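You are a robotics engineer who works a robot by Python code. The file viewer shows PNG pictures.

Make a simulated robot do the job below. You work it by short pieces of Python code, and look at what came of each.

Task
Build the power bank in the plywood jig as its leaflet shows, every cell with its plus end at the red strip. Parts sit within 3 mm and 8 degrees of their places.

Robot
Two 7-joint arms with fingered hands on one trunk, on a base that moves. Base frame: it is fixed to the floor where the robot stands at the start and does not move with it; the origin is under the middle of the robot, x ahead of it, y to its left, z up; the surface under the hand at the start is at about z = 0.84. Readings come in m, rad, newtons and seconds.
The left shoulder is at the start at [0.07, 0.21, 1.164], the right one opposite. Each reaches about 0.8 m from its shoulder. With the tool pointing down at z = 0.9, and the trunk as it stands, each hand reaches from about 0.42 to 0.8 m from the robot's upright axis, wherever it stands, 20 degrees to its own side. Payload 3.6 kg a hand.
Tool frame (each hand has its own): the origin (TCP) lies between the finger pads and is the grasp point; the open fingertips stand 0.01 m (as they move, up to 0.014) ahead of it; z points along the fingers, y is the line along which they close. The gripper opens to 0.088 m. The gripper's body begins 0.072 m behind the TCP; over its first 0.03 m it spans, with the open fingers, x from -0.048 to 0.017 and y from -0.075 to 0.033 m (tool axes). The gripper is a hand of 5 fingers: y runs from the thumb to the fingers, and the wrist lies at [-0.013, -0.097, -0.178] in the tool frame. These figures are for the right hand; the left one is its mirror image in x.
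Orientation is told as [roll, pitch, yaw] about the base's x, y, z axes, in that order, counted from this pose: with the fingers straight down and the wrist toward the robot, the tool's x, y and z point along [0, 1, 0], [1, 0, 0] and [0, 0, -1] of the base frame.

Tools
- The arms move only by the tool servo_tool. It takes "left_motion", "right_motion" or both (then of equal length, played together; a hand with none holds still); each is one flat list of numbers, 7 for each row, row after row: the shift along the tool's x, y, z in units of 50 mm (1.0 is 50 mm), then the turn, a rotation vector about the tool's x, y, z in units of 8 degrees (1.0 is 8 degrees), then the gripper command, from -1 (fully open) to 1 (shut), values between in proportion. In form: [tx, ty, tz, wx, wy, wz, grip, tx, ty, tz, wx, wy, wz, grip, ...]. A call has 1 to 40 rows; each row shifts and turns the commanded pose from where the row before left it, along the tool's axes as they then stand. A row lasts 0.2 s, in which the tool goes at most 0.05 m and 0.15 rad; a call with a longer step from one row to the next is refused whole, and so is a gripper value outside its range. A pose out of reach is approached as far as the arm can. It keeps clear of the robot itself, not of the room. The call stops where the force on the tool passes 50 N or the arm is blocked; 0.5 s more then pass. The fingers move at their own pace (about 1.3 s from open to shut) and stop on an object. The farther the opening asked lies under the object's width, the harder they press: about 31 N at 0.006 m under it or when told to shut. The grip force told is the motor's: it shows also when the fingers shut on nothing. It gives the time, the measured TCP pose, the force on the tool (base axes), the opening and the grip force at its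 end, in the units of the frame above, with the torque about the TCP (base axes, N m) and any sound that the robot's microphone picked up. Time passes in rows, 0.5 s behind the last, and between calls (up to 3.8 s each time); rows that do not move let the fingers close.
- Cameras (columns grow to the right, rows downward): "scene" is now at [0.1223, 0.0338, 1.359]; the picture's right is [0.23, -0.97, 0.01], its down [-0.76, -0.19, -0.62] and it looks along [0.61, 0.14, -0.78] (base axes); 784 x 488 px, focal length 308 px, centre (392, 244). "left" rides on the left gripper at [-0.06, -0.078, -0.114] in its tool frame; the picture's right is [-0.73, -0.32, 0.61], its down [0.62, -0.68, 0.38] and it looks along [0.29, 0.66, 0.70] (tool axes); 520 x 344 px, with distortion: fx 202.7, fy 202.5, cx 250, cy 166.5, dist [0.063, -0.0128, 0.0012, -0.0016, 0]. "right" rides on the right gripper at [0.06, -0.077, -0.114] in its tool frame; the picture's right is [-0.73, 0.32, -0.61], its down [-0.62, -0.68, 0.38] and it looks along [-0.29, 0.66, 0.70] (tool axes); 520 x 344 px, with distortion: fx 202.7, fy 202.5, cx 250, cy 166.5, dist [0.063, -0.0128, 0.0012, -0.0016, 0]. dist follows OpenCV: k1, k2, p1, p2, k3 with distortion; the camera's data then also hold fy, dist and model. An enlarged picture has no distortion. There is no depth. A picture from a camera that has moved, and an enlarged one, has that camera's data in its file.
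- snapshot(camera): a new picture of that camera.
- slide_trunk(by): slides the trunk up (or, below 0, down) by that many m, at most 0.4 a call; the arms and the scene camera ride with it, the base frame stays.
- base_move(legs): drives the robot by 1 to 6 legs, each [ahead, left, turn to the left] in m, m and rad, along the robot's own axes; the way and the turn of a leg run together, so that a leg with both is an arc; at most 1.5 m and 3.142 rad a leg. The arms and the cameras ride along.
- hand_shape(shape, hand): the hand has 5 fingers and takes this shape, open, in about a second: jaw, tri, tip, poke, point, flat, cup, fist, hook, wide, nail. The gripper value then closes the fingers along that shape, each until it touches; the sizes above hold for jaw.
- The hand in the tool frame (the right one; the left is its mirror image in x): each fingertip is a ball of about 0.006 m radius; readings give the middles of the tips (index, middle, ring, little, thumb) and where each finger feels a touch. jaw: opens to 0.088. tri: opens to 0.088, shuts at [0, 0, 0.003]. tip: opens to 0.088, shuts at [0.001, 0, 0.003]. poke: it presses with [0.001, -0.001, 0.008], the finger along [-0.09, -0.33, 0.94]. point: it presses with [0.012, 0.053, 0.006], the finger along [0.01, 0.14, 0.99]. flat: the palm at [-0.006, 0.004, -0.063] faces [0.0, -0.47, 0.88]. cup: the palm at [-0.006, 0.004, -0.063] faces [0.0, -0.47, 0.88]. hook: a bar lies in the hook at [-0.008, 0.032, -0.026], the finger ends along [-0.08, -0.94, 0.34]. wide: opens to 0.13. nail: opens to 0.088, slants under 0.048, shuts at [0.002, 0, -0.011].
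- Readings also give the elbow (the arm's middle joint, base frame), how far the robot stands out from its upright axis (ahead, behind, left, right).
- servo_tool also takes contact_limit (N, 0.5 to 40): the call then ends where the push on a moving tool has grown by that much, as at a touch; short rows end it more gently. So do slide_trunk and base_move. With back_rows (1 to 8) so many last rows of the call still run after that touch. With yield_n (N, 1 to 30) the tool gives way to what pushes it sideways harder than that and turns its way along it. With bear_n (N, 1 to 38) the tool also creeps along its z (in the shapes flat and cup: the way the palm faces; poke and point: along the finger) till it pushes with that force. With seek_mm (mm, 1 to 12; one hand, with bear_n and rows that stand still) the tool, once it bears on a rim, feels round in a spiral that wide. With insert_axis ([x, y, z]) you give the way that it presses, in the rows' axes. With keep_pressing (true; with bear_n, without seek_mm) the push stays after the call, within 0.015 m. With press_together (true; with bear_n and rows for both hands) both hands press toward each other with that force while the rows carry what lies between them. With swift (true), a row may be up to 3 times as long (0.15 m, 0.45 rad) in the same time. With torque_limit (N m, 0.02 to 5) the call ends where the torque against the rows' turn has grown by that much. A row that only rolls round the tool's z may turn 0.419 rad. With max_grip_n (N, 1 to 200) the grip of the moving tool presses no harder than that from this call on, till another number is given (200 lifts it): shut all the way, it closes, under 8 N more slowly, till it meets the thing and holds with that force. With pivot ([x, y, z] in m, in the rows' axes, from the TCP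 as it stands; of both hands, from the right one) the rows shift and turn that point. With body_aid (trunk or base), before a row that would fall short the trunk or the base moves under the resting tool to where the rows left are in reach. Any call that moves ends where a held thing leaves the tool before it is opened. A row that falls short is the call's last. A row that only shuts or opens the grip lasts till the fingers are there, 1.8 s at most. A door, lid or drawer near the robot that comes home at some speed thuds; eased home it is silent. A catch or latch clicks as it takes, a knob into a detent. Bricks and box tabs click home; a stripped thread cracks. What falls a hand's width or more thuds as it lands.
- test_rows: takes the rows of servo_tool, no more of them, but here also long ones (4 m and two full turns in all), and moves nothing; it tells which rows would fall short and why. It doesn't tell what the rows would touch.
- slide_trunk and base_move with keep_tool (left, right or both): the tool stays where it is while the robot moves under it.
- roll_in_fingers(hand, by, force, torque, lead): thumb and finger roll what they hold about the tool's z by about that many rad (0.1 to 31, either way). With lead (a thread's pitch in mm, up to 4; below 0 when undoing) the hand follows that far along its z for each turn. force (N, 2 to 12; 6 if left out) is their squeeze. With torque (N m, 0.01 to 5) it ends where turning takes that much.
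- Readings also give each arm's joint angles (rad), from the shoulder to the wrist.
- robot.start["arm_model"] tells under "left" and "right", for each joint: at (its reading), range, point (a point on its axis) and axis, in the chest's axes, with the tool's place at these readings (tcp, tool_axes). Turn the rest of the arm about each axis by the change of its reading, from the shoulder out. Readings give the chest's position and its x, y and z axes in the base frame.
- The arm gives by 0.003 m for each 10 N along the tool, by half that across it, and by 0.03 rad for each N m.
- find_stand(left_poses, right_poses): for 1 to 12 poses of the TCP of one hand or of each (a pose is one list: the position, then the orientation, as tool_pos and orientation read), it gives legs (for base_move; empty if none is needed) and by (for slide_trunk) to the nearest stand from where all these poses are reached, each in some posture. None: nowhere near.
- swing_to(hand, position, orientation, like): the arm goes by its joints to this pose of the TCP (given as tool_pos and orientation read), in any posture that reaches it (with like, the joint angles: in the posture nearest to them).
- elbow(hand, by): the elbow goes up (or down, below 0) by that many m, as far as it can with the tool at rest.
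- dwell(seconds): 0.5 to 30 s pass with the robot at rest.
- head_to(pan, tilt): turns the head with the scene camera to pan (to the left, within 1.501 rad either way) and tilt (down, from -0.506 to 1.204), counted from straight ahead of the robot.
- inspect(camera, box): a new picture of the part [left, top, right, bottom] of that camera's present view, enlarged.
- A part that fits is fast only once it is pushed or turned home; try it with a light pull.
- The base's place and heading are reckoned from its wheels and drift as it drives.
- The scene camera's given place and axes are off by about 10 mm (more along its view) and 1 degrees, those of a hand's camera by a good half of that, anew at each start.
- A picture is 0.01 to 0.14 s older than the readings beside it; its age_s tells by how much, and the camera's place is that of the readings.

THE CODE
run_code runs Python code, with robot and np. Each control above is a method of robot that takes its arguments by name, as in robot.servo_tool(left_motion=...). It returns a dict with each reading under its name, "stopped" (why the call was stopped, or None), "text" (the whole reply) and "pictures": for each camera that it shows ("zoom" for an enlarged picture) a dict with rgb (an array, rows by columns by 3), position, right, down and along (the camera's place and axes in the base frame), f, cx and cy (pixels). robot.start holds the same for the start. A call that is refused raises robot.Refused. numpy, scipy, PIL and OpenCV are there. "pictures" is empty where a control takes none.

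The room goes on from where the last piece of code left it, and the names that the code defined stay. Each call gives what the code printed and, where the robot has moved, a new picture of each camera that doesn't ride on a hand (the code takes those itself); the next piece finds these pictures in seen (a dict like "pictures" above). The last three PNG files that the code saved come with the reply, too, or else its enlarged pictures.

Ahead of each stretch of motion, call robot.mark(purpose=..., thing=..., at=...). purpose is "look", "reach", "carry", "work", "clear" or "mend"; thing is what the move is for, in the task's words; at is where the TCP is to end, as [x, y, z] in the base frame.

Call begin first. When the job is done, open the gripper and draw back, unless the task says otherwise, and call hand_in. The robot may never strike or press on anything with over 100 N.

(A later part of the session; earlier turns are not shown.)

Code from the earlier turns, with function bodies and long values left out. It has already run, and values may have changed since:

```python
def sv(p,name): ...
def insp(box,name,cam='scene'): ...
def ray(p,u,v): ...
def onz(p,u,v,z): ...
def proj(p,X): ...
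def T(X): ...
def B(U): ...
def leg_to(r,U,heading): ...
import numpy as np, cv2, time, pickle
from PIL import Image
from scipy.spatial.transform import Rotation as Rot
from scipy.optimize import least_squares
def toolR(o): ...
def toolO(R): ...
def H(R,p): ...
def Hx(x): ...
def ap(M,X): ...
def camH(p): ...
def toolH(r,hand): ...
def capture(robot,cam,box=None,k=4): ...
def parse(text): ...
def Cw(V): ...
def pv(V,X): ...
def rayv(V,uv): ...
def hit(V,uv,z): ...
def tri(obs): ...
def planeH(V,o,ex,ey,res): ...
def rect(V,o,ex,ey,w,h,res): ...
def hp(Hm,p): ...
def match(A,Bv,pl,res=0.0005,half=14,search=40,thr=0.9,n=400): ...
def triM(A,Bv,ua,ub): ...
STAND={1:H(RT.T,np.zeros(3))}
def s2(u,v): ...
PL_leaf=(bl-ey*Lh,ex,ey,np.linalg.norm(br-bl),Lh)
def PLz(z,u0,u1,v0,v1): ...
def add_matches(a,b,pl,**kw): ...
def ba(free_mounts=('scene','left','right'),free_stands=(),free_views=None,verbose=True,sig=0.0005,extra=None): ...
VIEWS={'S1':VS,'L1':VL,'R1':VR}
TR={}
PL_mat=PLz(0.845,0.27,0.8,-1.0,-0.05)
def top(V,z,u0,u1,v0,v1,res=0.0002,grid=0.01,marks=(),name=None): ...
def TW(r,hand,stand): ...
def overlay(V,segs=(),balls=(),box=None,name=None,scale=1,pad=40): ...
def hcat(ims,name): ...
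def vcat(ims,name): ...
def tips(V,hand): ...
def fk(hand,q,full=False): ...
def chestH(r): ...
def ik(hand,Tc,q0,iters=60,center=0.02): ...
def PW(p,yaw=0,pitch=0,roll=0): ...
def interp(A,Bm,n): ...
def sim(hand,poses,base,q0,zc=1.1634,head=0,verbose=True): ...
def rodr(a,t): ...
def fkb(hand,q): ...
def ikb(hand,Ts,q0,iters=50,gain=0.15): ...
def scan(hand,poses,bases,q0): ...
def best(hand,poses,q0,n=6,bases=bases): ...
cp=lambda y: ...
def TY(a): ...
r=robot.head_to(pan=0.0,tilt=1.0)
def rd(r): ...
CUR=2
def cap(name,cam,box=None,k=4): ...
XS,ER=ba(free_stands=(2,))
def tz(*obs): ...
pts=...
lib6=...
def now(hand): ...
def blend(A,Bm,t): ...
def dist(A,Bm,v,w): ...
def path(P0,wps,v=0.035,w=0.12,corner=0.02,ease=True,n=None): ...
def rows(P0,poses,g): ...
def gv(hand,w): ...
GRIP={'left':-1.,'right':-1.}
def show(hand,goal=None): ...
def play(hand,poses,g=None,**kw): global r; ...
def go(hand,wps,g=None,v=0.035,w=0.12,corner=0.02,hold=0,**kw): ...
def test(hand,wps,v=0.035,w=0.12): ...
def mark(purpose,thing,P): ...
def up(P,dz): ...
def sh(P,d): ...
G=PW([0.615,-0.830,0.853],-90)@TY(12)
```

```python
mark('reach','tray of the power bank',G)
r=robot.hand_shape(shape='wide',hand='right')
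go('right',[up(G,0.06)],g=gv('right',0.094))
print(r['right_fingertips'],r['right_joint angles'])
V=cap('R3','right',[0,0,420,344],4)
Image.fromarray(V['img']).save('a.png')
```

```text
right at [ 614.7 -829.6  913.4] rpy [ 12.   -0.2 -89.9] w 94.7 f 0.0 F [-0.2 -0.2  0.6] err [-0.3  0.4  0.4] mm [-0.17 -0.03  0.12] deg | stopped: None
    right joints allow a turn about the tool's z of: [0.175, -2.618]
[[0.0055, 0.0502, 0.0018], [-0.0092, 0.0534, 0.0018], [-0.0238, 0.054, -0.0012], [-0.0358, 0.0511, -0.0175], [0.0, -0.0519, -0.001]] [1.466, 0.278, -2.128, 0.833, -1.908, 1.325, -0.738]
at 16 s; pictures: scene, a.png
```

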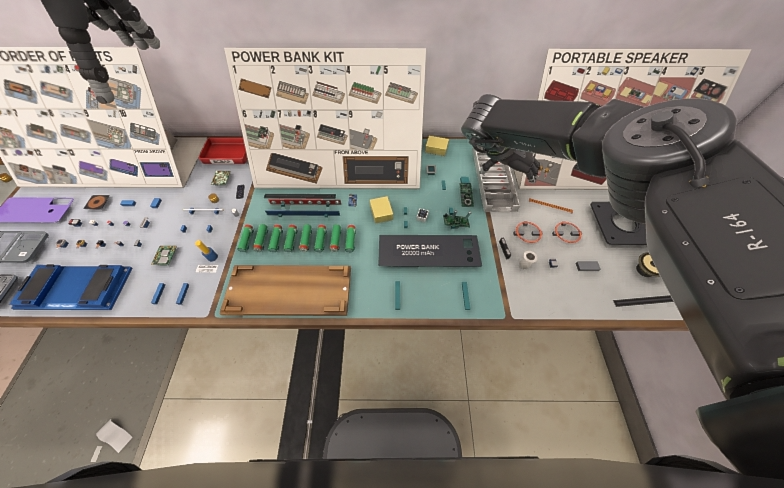

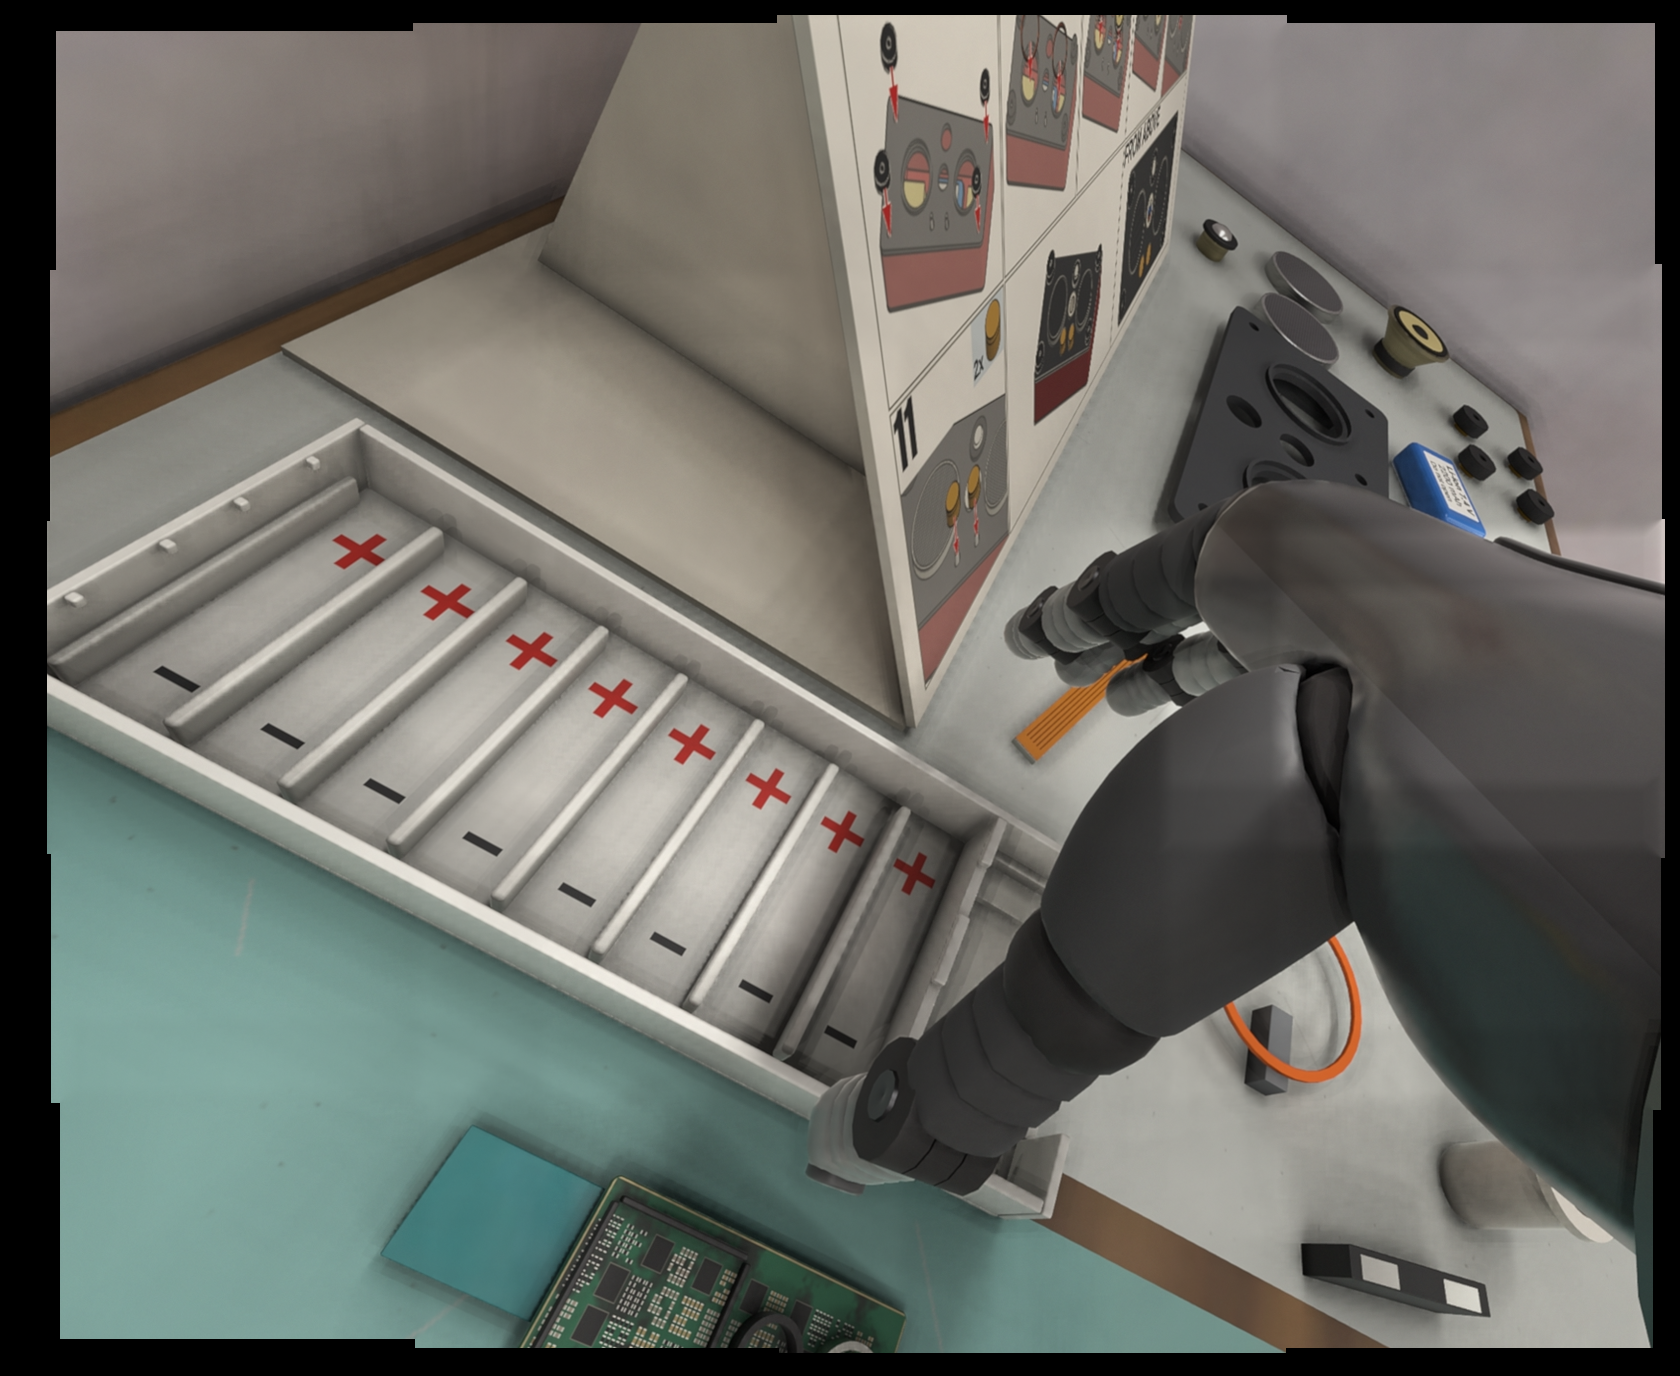

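```python
for a in ('R2','S2','R1'):
    print(add_matches(a,'R3',PLz(0.8405,0.55,0.79,-0.9,-0.76),res=0.0004,search=22,half=14,thr=0.85),
      add_matches(a,'R3',PLz(0.8605,0.53,0.79,-0.9,-0.76),res=0.0004,search=22,half=10,thr=0.9),
      add_matches(a,'R3',PLz(0.850,0.40,0.68,-1.3,-0.72),res=0.0004,search=22,half=14,thr=0.88))
XS,ER=ba(free_stands=(2,),sig=0.002,verbose=False); XS,ER=ba(free_stands=(2,))
hcat([top(VIEWS[n],0.8605,0.54,0.79,-0.89,-0.77,res=0.00025) for n in ('S2','R2','R3')],'a.png')
```

```text
27 37 10
11 23 7
1 2 7
L1 290 med mrad 0.03 dx [-0.1  0.1 -0.2 -0.2 -0.3  0.1]
L2 624 med mrad 0.05 dx [ 0.  -0.   0.2 -0.4  0.   0.4]
R1 119 med mrad 0.07 dx [ 0.1  0.  -0.   0.3 -0.1  0.3]
R2 338 med mrad 0.09 dx [-0.1  0.1  0.   0.1  0.6 -0.4]
R3 125 med mrad 0.12 dx [ 0.  -0.1 -0.   0.1  0.3  0.2]
S1 863 med mrad 0.06 dx [ 0.  -0.1  0.1 -0.1  0.1  0.8]
S2 914 med mrad 0.06 dx [ 0.   0.1 -0.1 -0.2 -0.1 -0.6]
scene [  1.1  -1.2  15.2 -10.6   0.4   5.4] +- [2.1 2.2 3.1 2.7 3.  3.9]
left [-2.8  4.8  2.6 -6.8 -3.4  5.6] +- [2.5 2.  3.  3.3 2.7 3.5]
right [ 0.8  1.5 -0.7  6.7 10.8 -0. ] +- [1.8 1.4 2.8 2.7 2.8 3.6]
at 16 s; pictures: a.png
```

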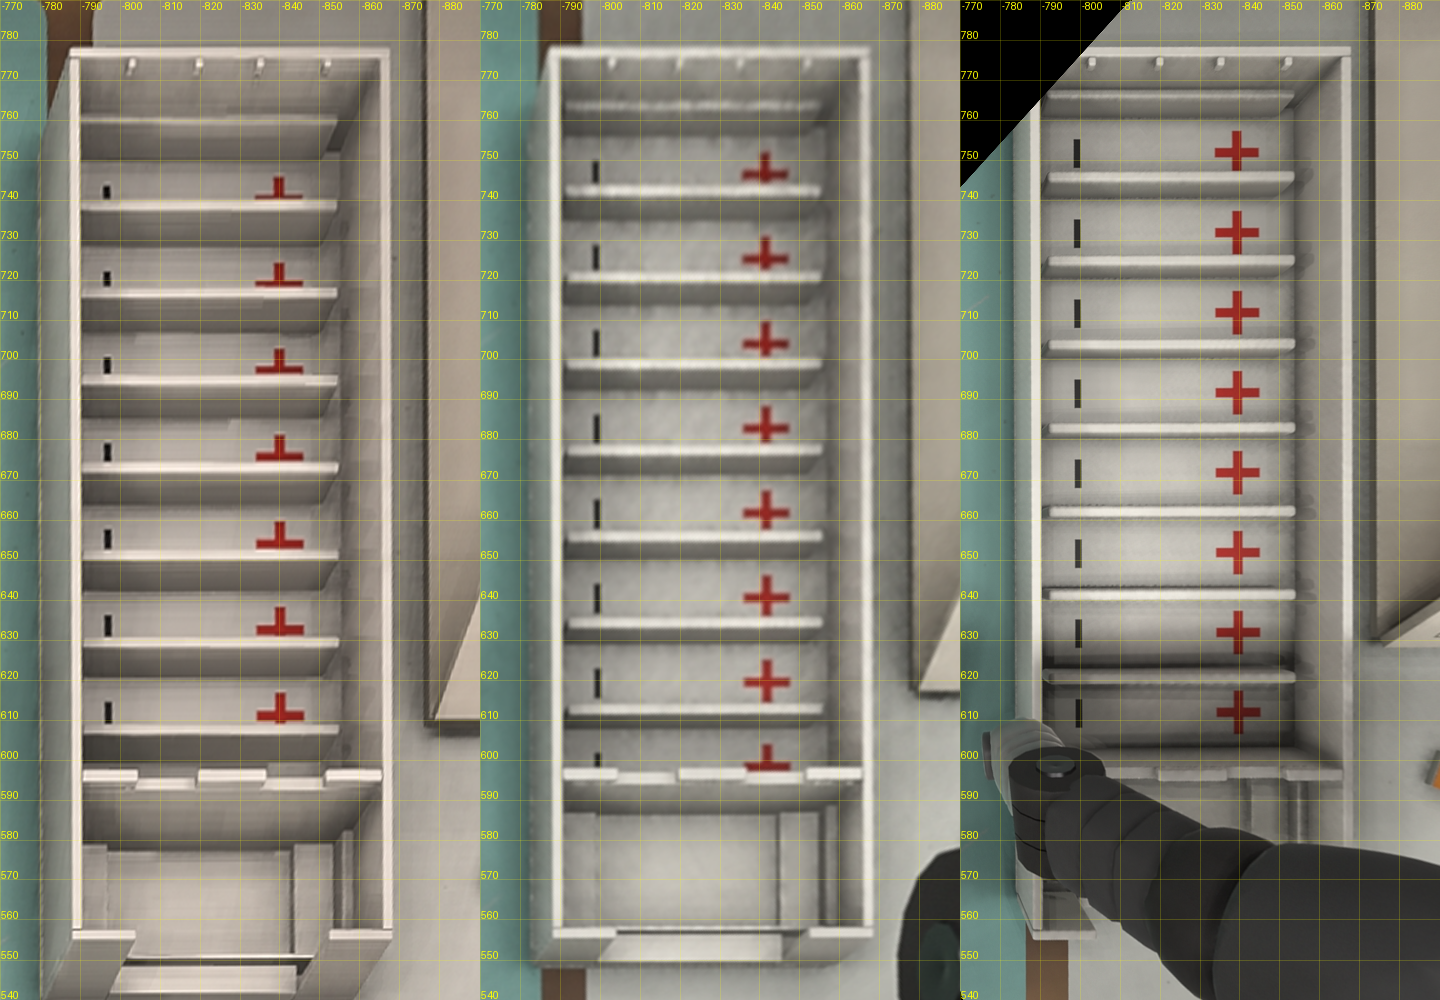

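```python
G=PW([0.616,-0.8279,0.854],-89.8)@TY(12)
mark('reach','tray of the power bank',G)
go('right',[G],v=0.018)
play('right',[now('right')],g=gv('right',0.07),max_grip_n=20)
print(r['text'])
V=cap('R4','right',[0,60,340,344],4)
Image.fromarray(V['img']).save('a.png')
```

```text
right at [ 619.4 -827.4  855.7] rpy [ 11.9  -0.2 -89.9] w 94.8 f 0.0 F [-0.3 -0.2  1.7] err [3.4 0.5 1.7] mm [-0.17  0.08 -0.09] deg | stopped: None
    right_touch: [[0.0056, 0.0411, -0.0061], -, -, -, -]
    right joints allow a turn about the tool's z of: [0.0, -2.618]
right at [ 618.1 -827.1  856.4] rpy [ 12.1   0.3 -89.8] w 80.1 f 12.2 F [-0.8  0.5  2.6] err [-1.3  0.3  0.7] mm [ 0.46 -0.17  0.11] deg | stopped: None
    right_touch: [[0.0056, 0.042, -0.0064], [-0.0087, 0.0416, 0.0038], [-0.0229, 0.0413, 0.0013], [-0.0363, 0.04, -0.014], [0.0008, -0.0388, -0.0069]]
    right joints allow a turn about the tool's z of: [0.0, -2.618]
time_s: 19.1
left_tool_pos: [0.4809, -0.1595, 1.2645]
left_orientation: [-0.005, 0.001, 0.311]
left_ft_force: [-0.3, -0.1, -0.2]
left_mean force: [0.11, 0.08, -0.14]
left_wrist_torque: [0.01, -0.06, 0.0]
left_width: 0.0877
left_finger_force: 0.1
left_shape: jaw
left_fingertips: [[-0.0053, 0.0496, 0.0015], [0.0087, 0.0496, 0.0035], [0.0231, 0.0499, 0.0006], [0.0356, 0.0478, -0.0161], [0.0001, -0.05, 0.0013]]
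left_joint angles: [-0.201, 2.171, 0.548, 2.079, 1.751, -1.051, 0.855]
left_elbow: [0.1037, -0.0865, 1.4394]
right_tool_pos: [0.8357, -0.6038, 0.8564]
right_orientation: [0.211, 0.005, -1.262]
right_ft_force: [-0.9, 0.2, 2.6]
right_mean force: [-0.15, 0.17, 0.78]
right_wrist_torque: [-0.07, -0.08, 0.0]
right_width: 0.0801
right_finger_force: 12.2
right_shape: wide
right_fingertips: [[0.0049, 0.0482, 0.0028], [-0.0081, 0.0456, 0.0032], [-0.0229, 0.0443, 0.0007], [-0.036, 0.046, -0.0151], [0.001, -0.0442, 0.0042]]
right_touch: [[0.0056, 0.042, -0.0064], [-0.0087, 0.0416, 0.0038], [-0.0229, 0.0413, 0.0013], [-0.0363, 0.04, -0.014], [0.0008, -0.0388, -0.0069]]
right_joint angles: [1.286, 0.134, -2.114, 0.485, -1.897, 1.208, -0.846]
right_elbow: [0.533, -0.6636, 1.1622]
right joints allow a turn about the tool's z of: [0.0, -2.618]
trunk travel left (down, up): [-0.799, 0.141]
robot x, y, heading: [0.1191, -0.5584, 0.318]
stands out: [0.716, 0.267, 0.535, 0.328]
chest position: [0.1232, -0.5567, 1.2631]
chest axes: [[0.9502, 0.3116, -0.0025], [-0.3116, 0.9502, -0.001], [0.0021, 0.0017, 1.0]]
head pan, tilt: [0.0, 1.002]
at 19 s; pictures: scene, a.png
```

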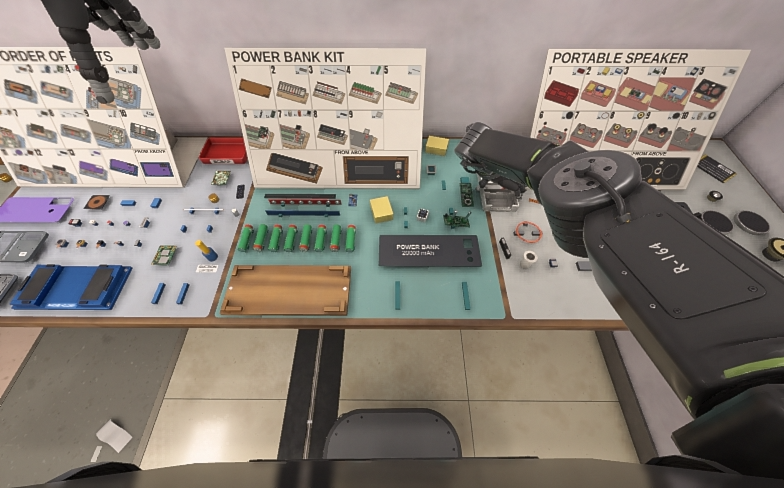

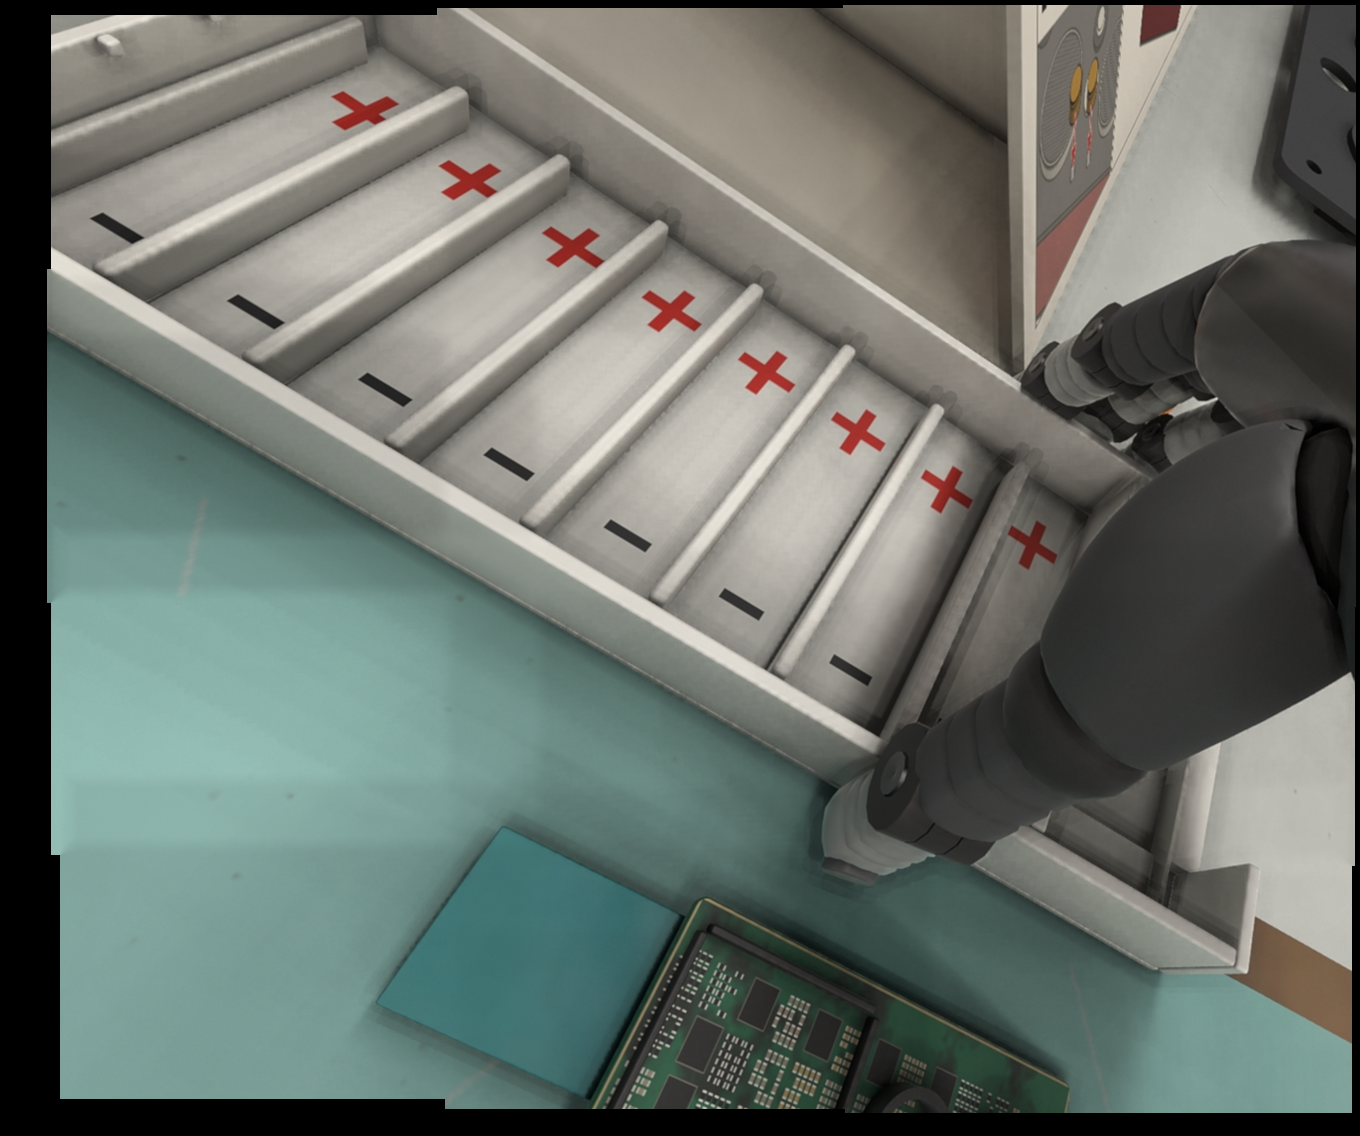

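```python
lidk=[k for k,X in XS.items() if 0.41<X[0]<0.46 and -0.69<X[1]<-0.57 and abs(X[2]-0.8487)<0.002 and ER[k]<0.0004]
zl=np.mean([XS[k][2] for k in lidk]); print(len(lidk),zl)
ZLID=zl+(0.8634-0.8605)
def extra(X): return np.array([(np.mean([X[k][2] for k in lidk])-ZLID)/0.0005])
XS,ER=ba(free_stands=(2,),extra=extra)
def zat(u0,u1,v0,v1): return np.round([1000*X[2] for k,X in XS.items() if u0<X[0]<u1 and v0<X[1]<v1 and ER[k]<0.0004],1)
print('label',zat(0.37,0.405,-0.17,-0.11)); print('jig',zat(0.29,0.41,-0.45,-0.19))
vcat([top(VIEWS[n],0.8505,0.285,0.415,-0.455,-0.185,res=0.0002) for n in ('S2','L1')],'a.png')
```

```text
46 0.8481128555408977
L1 290 med mrad 0.03 dx [-0.1  0.1 -0.2 -0.1 -0.4  0.1]
L2 624 med mrad 0.05 dx [ 0.1 -0.   0.2 -0.4  0.1  0.4]
R1 119 med mrad 0.07 dx [ 0.1  0.  -0.   0.4  0.   0.2]
R2 338 med mrad 0.09 dx [-0.1  0.   0.1  0.1  0.6 -0.5]
R3 125 med mrad 0.12 dx [ 0.  -0.1 -0.1  0.1  0.3  0.3]
S1 863 med mrad 0.05 dx [-0.  -0.1  0.1  0.   0.1  0.8]
S2 914 med mrad 0.06 dx [ 0.   0.1 -0.1 -0.3 -0.1 -0.7]
scene [  1.1  -2.3  14.2 -10.2   0.4   5.1] +- [2.1 1.5 2.7 2.6 3.  3.9]
left [-3.4  4.1  1.1 -6.5 -3.6  5.2] +- [2.3 1.8 2.1 3.3 2.7 3.5]
right [ 1.6  0.8 -2.5  7.  11.2 -0.2] +- [1.2 1.  1.5 2.6 2.7 3.6]
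label [840.5 840.3 840.7 840.9 840.8 840.9 840.9 840.9 841.  841.  840.9 841.  840.9 841. ]
jig [856.8 855.1 850.3 857.9 854.6 856.8 856.5 854.8 853.1 854.  850.8 852.5 851.  857.8 855.9 855.9]
at 19 s; pictures: a.png
```

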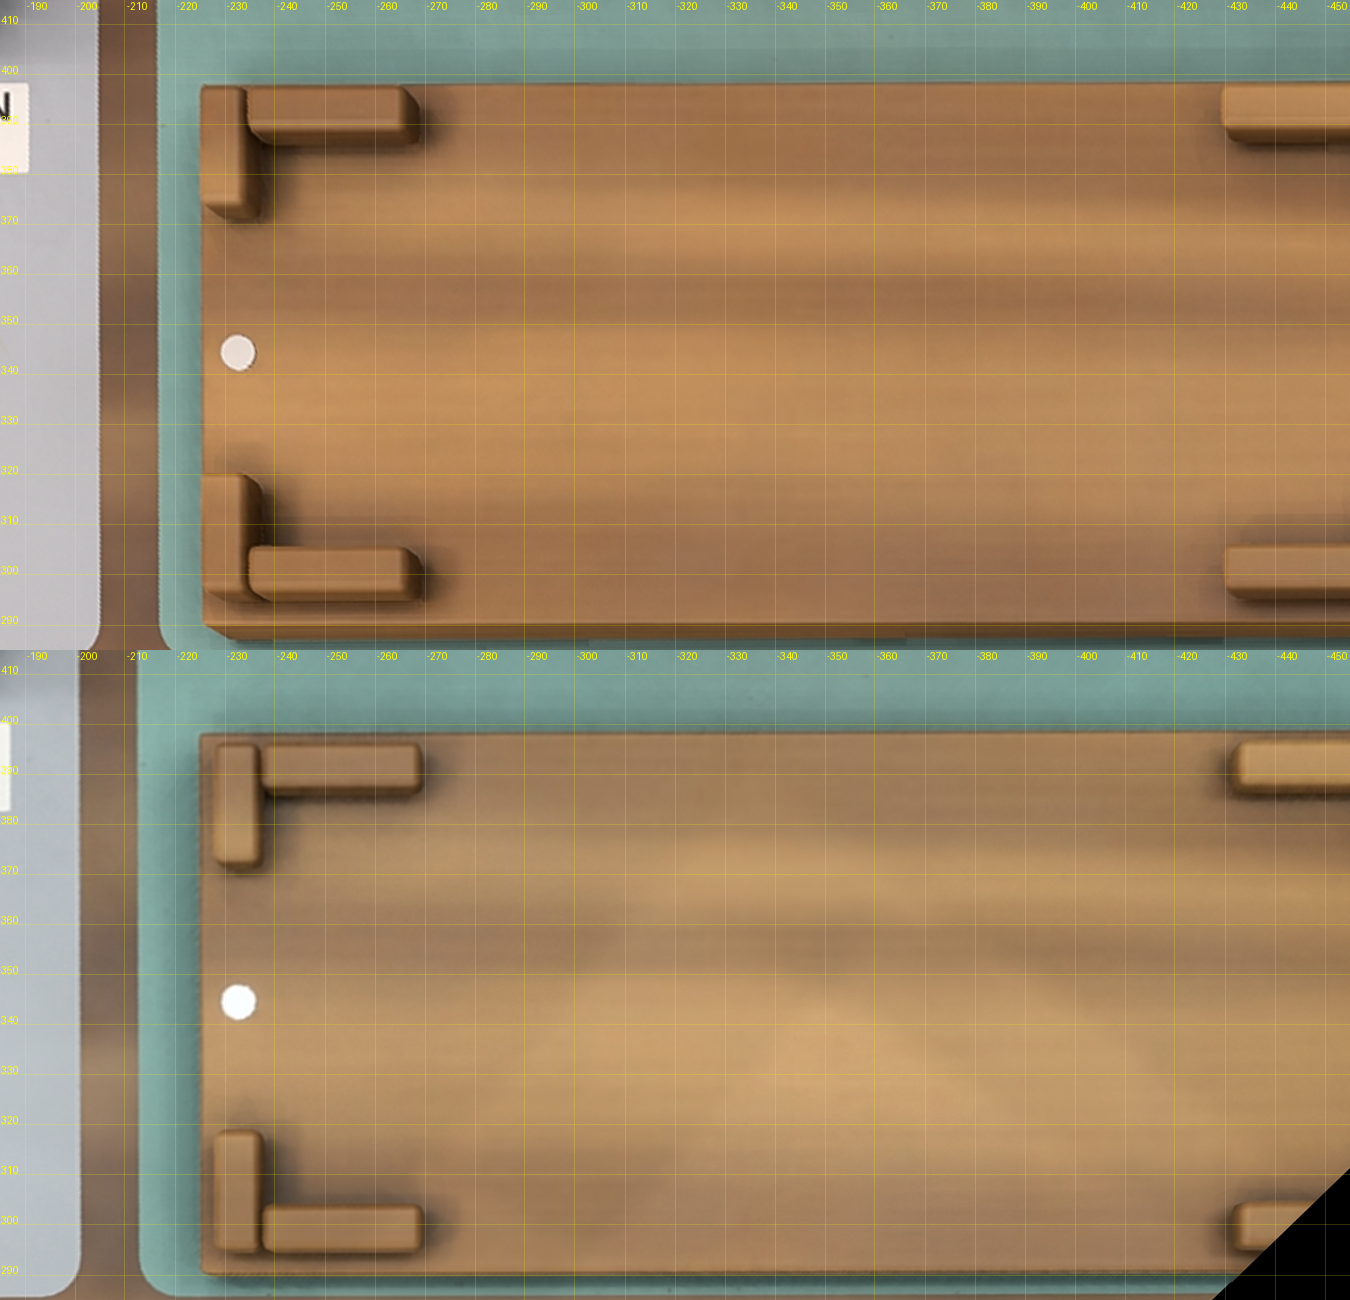

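```python
def blob(V,X,z,rad=0.006,fn=None,res=0.0001):
    im,Hm=rect(V,*PLz(z,X[0]-rad,X[0]+rad,X[1]-rad,X[1]+rad),res); im=im.astype(np.float32)
    s=fn(im); s=cv2.GaussianBlur(s,(0,0),1.5); lo,hi=np.percentile(s,20),np.percentile(s,97); m=(s>(lo+hi)/2).astype(np.uint8)
    n,lab,st,cen=cv2.connectedComponentsWithStats(m); j=1+np.argmax(st[1:,4])
    return hp(Hm,cen[j])
white=lambda im: im[...,2]
red=lambda im: im[...,0]-im[...,1]
JD=[]
for X in ([0.3445,-0.2325],[0.3445,-0.4675]):
    ob=[(VIEWS[n],blob(VIEWS[n],X,0.8505,0.007,white)) for n in ('S1','S2','L1','L2')]
    Xj,e=tri(ob); JD.append(Xj); print(np.round(Xj*1000,2),np.round(np.array(e)*1000,2))
    TR[('man','jig',len(JD))]={n:o[1] for n,o in zip(('S1','S2','L1','L2'),ob)}
PM=[]
for i in range(1,8):
    X=[0.6095+0.0215*i,-0.8495]
    ob=[(VIEWS[n],blob(VIEWS[n],X,0.8435,0.009,red)) for n in ('R2','R3')]
    Xj,e=tri(ob); print(i,np.round(Xj*1000,2),np.round(np.array(e)*1000,2), np.round(hit(VIEWS['R3'],ob[1][1],0.8435)*1000,2))
hcat([top(VIEWS['R3'],0.8635,0.55,0.79,-0.875,-0.78,res=0.0002),top(VIEWS['R3'],0.852,0.55,0.79,-0.875,-0.78,res=0.0002),top(VIEWS['R2'],0.852,0.55,0.79,-0.875,-0.78,res=0.0002)],'a.png')
```

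```text
[ 344.43 -232.7   850.84] [0.05 0.04 0.18 0.12]
[ 345.17 -467.82  850.49] [0.05 0.02 0.12 0.12]
1 [ 629.92 -849.29  842.22] [0.01 0.01] [ 630.04 -848.66  843.5 ]
2 [ 651.91 -848.94  842.77] [0.01 0.01] [ 651.9  -848.59  843.5 ]
3 [ 674.11 -848.73  843.07] [0.01 0.01] [ 674.06 -848.53  843.5 ]
4 [ 696.26 -848.56  843.29] [0.03 0.03] [ 696.21 -848.49  843.5 ]
5 [ 718.4  -848.39  843.48] [0.04 0.04] [ 718.4  -848.42  843.5 ]
6 [ 740.36 -848.14  843.93] [0.01 0.01] [ 740.56 -848.35  843.5 ]
7 [ 762.78 -848.08  843.8 ] [0.06 0.06] [ 763.   -848.29  843.5 ]
at 19 s; pictures: a.png
```

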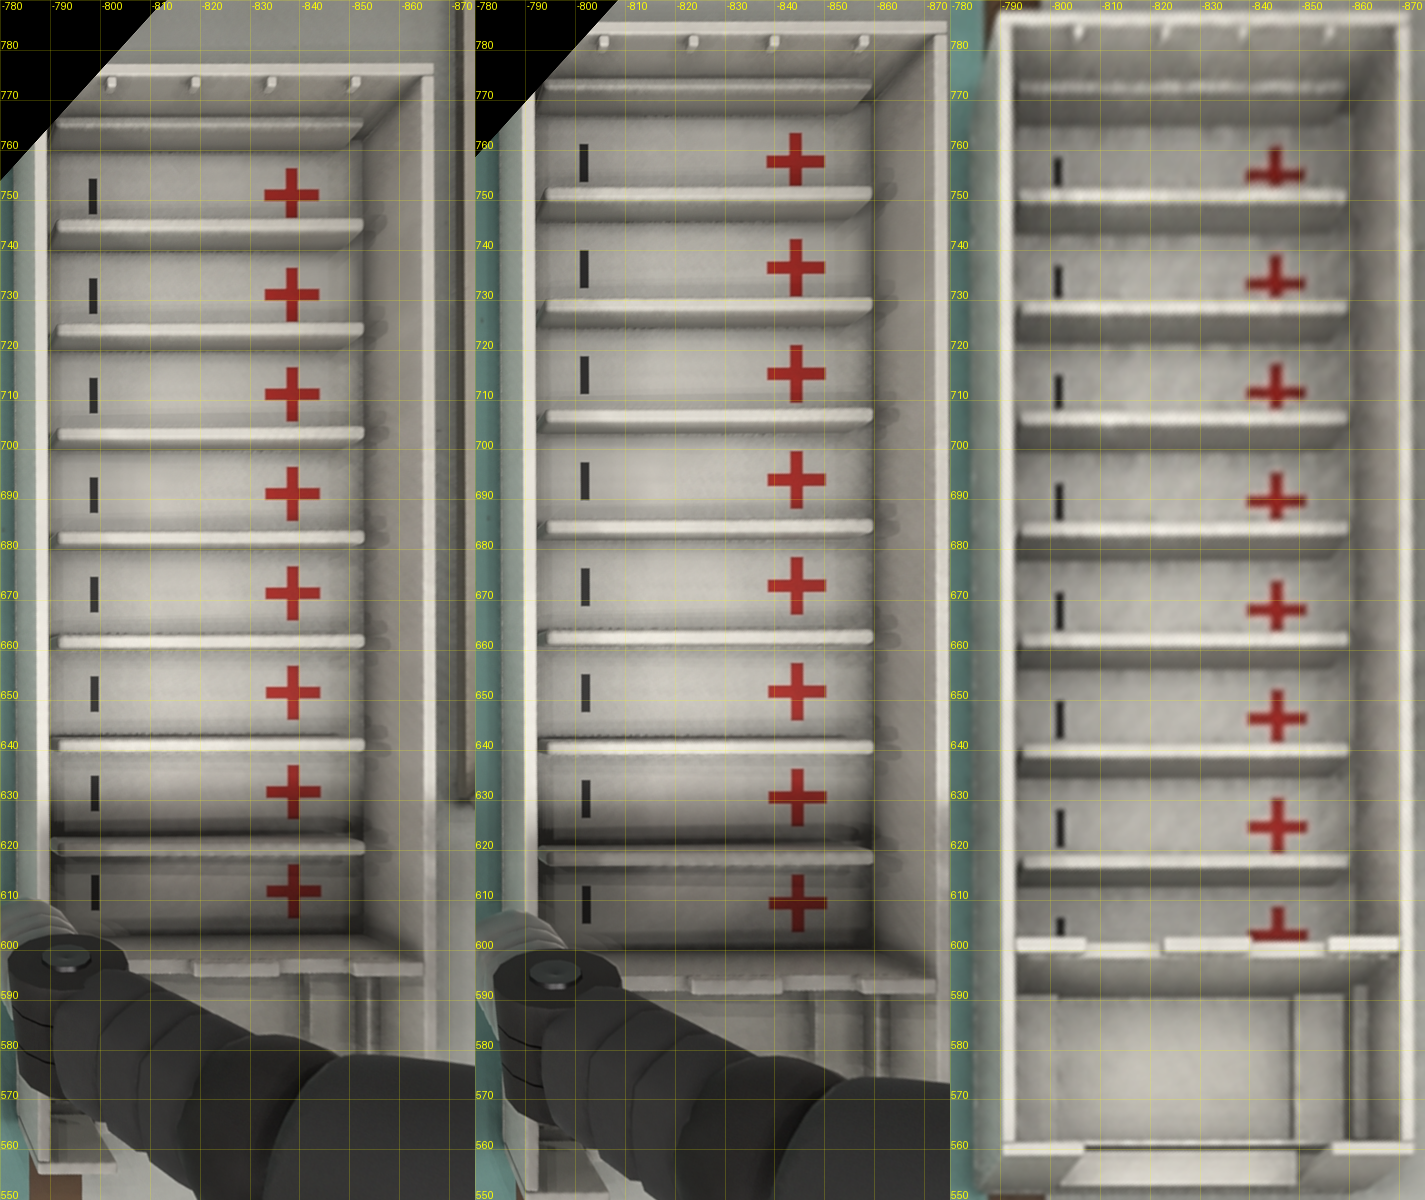

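```python
TRAY0=H(Rot.from_euler('z',-90+0.15,degrees=True).as_matrix(),[0.6663,-0.8272,0.841])
dark=lambda im: -im.sum(2)
BAY=[0.096-0.02213*i for i in range(8)]
MK=[]
for b in BAY:
    for tu,fn,rad in ((0.0214,red,0.008),(-0.023,dark,0.0048)):
        X=ap(TRAY0,[tu,b,0.0023]); X=hit(VIEWS['R3'],blob(VIEWS['R3'],X,0.8433,rad,fn),0.8433)
        MK.append((ap(np.linalg.inv(TRAY0),X),fn,rad))
print(np.round(np.array([m[0] for m in MK])*1000,1))
JC=(JD[0]+JD[1])/2; jy=np.arctan2(-(JD[0]-JD[1])[0],(JD[0]-JD[1])[1]); print(JC,np.degrees(jy))
JIG=H(Rot.from_euler('z',jy).as_matrix(),[JC[0],JC[1],0.8503])
TinT=np.linalg.inv(now('right'))@TRAY0
PL=JIG@np.linalg.inv(TinT); print(PL[:3,3],np.degrees(toolO(PL[:3,:3])))
G=now('right')
wps=[sh(G,[-0.006,0,0.055]),PW([0.46,-0.72,0.935],-65)@TY(12),PW([0.375,-0.53,0.925],-22)@TY(12),up(PL,0.025)]
test('right',wps,v=0.028,w=0.1)
mark('carry','tray of the power bank',PL)
play('right',[G],g=gv('right',0.06),max_grip_n=22)
go('right',wps,v=0.028,w=0.1,corner=0.04)
V=cap('R5','right',[0,60,340,344],4)
Image.fromarray(V['img']).save('a.png')
```

```text
[[ 21.4  96.8   2.3]
 [-22.8  96.2   2.3]
 [ 21.5  74.3   2.3]
 [-22.8  74.1   2.3]
 [ 21.5  52.1   2.3]
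 [-22.8  51.9   2.3]
 [ 21.5  29.9   2.3]
 [-22.8  29.7   2.3]
 [ 21.5   7.7   2.3]
 [-22.8   7.6   2.3]
 [ 21.4 -14.4   2.3]
 [-22.8 -14.6   2.3]
 [ 21.5 -36.3   2.3]
 [-23.4 -38.2   2.3]
 [ 21.5 -58.6   2.3]
 [-22.7 -58.9   2.3]]
[ 0.3448 -0.3503  0.8507] 0.18122119538470566
[ 0.3446 -0.3987  0.8657] [12.0894  0.2865  0.2558]
23 every row is in reach
right fingertips at the last pose, as now bent (base frame): [[0.489, -0.259, 0.886], [0.49, -0.273, 0.883], [0.494, -0.286, 0.883], [0.5, -0.301, 0.895], [0.402, -0.29, 0.886]]
right at [ 617.8 -826.7  856.3] rpy [ 12.    0.1 -89.8] w 78.8 f 18.7 F [0.3 1.5 1.6] err [-0.   0.2 -0.1] mm [-0.17  0.06  0.  ] deg | stopped: None
    right_touch: [[0.0056, 0.042, -0.0059], [-0.0082, 0.0419, 0.0033], [-0.0229, 0.0412, 0.0011], -, [0.0013, -0.0379, -0.0071]]
    right joints allow a turn about the tool's z of: [0.0, -2.618]
right at [ 345.2 -399.5  890.1] rpy [12.1  0.5  0.1] w 79.0 f 22.4 F [ 0.4  0.8 -1.2] err [ 0.6 -0.8 -0.6] mm [-0.    0.23 -0.13] deg | stopped: None
    right_touch: [[0.0048, 0.0434, -0.003], [-0.0091, 0.0418, 0.0039], [-0.0234, 0.042, 0.0002], -, [0.001, -0.0382, -0.0068]]
    right joints allow a turn about the tool's z of: [0.698, -2.443]
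at 26 s; pictures: scene, a.png
```

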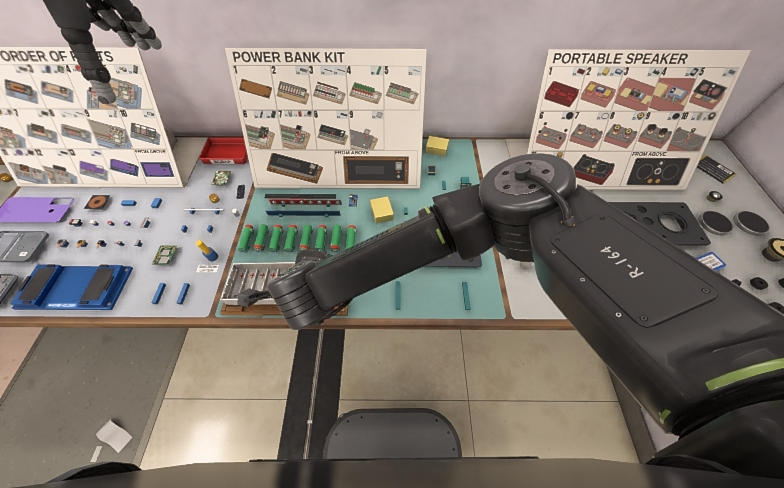

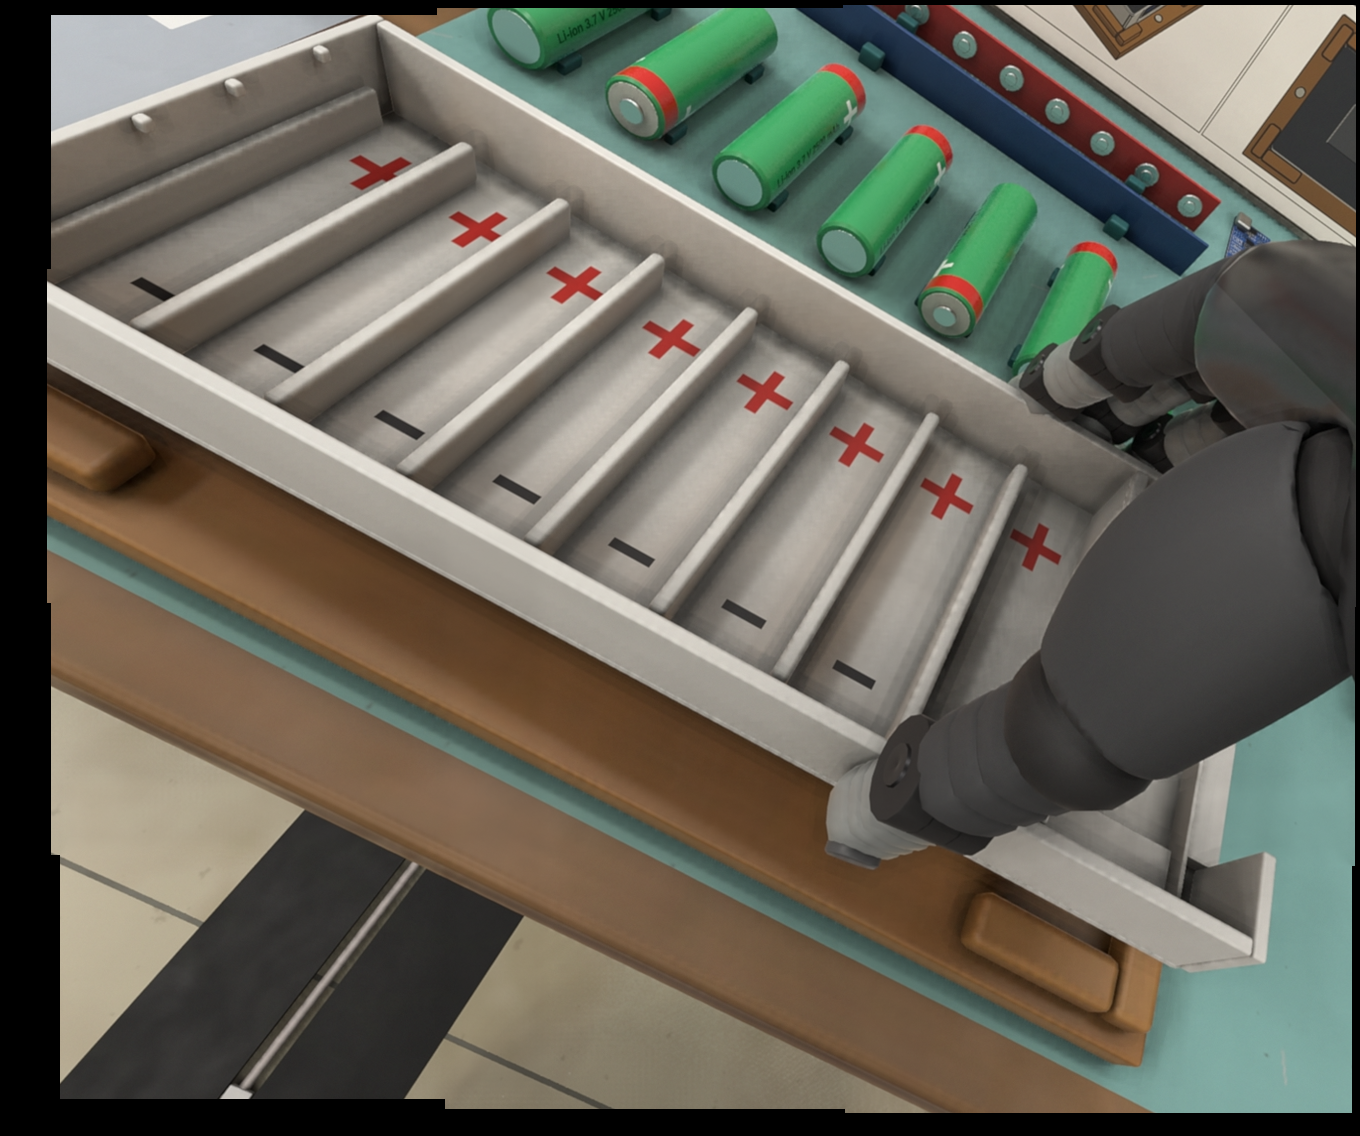

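```python
def pnp(obs,M0,prior=None):
    # obs: (V, model point, pixel)
    def f(x):
        M=M0@Hx(x); e=[(pv(V,ap(M,X))-np.array(uv))/V['K'][0,0]*1000 for V,X,uv in obs]
        return np.concatenate(e+([x/np.array(prior)] if prior is not None else []))
    s=least_squares(f,np.zeros(6),x_scale=1e-3,loss='soft_l1'); print('pnp rms mrad %.2f max %.2f'%(np.sqrt(np.mean(s.fun**2)),np.abs(s.fun).max())); return M0@Hx(s.x)
def pose(M,name=''): print(name,np.round(M[:3,3]*1000,1),'rpy',np.round(Rot.from_matrix(M[:3,:3]).as_euler('xyz',degrees=True),2))
def boxsegs(M,lo,hi):
    c=np.array([[x,y,z] for x in(lo[0],hi[0]) for y in(lo[1],hi[1]) for z in(lo[2],hi[2])]); c=ap(M,c)
    return [c[[0,1,3,2,0]],c[[4,5,7,6,4]],c[[0,4]],c[[1,5]],c[[2,6]],c[[3,7]]]
BAY=[0.0962-0.02213*i for i in range(8)]
V=VIEWS['R5']
plus={1:(478,229),2:(575,284),3:(671,339),4:(764,392),5:(856,444),6:(947,496),7:(1036,547)}
minus={2:(399,425),3:(517,489),4:(632,552),5:(744,614),6:(854,674)}
minus={3:(399,425),4:(517,489),5:(632,552),6:(744,614),7:(854,674)}
ob=[(V,[0.0215,BAY[i]+0.0002,0.0023],p) for i,p in plus.items()]+[(V,[-0.0228,BAY[i],0.0023],p) for i,p in minus.items()]
ob+=[(V,[0.0399,0.111,0.0224],(379,15)),(V,[-0.0399,-0.111,0.0224],(1265,962))]
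TM=pnp(ob,now('right')@TinT); pose(TM,'tray'); pose(now('right')@TinT,'expected'); pose(JIG,'jig')
for a in ('S1','S2','L1','L2'):
    print(add_matches(a,'R5',PL_leaf,res=0.0005,search=12,thr=0.92),add_matches(a,'R5',PLz(0.85,0.41,0.62,-0.5,-0.2),res=0.0004,search=14,half=14,thr=0.9))
XS,ER=ba(free_stands=(2,),extra=extra)
TM=pnp(ob,TM); pose(TM,'tray')
blocks=[]
for su in(1,-1):
    for sv_ in (1,-1):
        blocks+=boxsegs(JIG,[su*0.0408,sv_*0.080,0],[su*0.0508,sv_*0.112,0.007])+boxsegs(JIG,[su*0.026,sv_*0.112,0],[su*0.0508,sv_*0.122,0.007])
overlay(V,boxsegs(TM,[-0.0399,-0.111,0],[0.0399,0.111,0.0224])+blocks,box=[0,0,1360,1136],name='a.png')
overlay(VIEWS['S2'],blocks,name='b.png',scale=1.6)
```

```text
pnp rms mrad 35.33 max 94.70
tray [ 341.2 -340.3  879. ] rpy [-17.99  14.17 -14.66]
expected [ 345.5 -351.1  874.7] rpy [-0.    0.23  0.05]
jig [ 344.8 -350.3  850.3] rpy [0.   0.   0.18]
0 13
0 8
0 5
0 3
L1 297 med mrad 0.03 dx [-0.2  0.  -0.3  0.2 -0.5  0. ]
L2 629 med mrad 0.05 dx [ 0.2  0.   0.3 -0.4  0.3  0.5]
R1 119 med mrad 0.06 dx [ 0.2 -0.1 -0.   0.7  0.6  0.1]
R2 338 med mrad 0.09 dx [-0.1  0.1  0.3 -0.3  0.9 -0.7]
R3 125 med mrad 0.13 dx [ 0.1 -0.1 -0.1  0.1  0.1  0.9]
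R5 29 med mrad 0.10 dx [-0.2  0.1 -0.2 -0.1 -0.5 -0.1]
S1 878 med mrad 0.06 dx [-0.  -0.   0.  -0.   0.3  0.6]
S2 924 med mrad 0.07 dx [ 0.   0.  -0.  -0.2 -0.2 -0.4]
scene [-0.  -2.4 19.  -8.8  3.1  7.6] +- [1.5 1.5 1.4 2.4 2.4 2.4]
left [-1.3  3.1  4.6 -3.  -2.8  6.7] +- [1.4 1.4 1.4 2.3 2.6 2.3]
right [-0.1  0.8 -0.7  5.8 14.1  2.5] +- [0.9 0.8 0.9 2.2 2.  2.1]
pnp rms mrad 35.33 max 94.71
tray [ 341.3 -339.   877. ] rpy [-18.01  14.13 -14.88]
at 26 s; pictures: a.png, b.png
```

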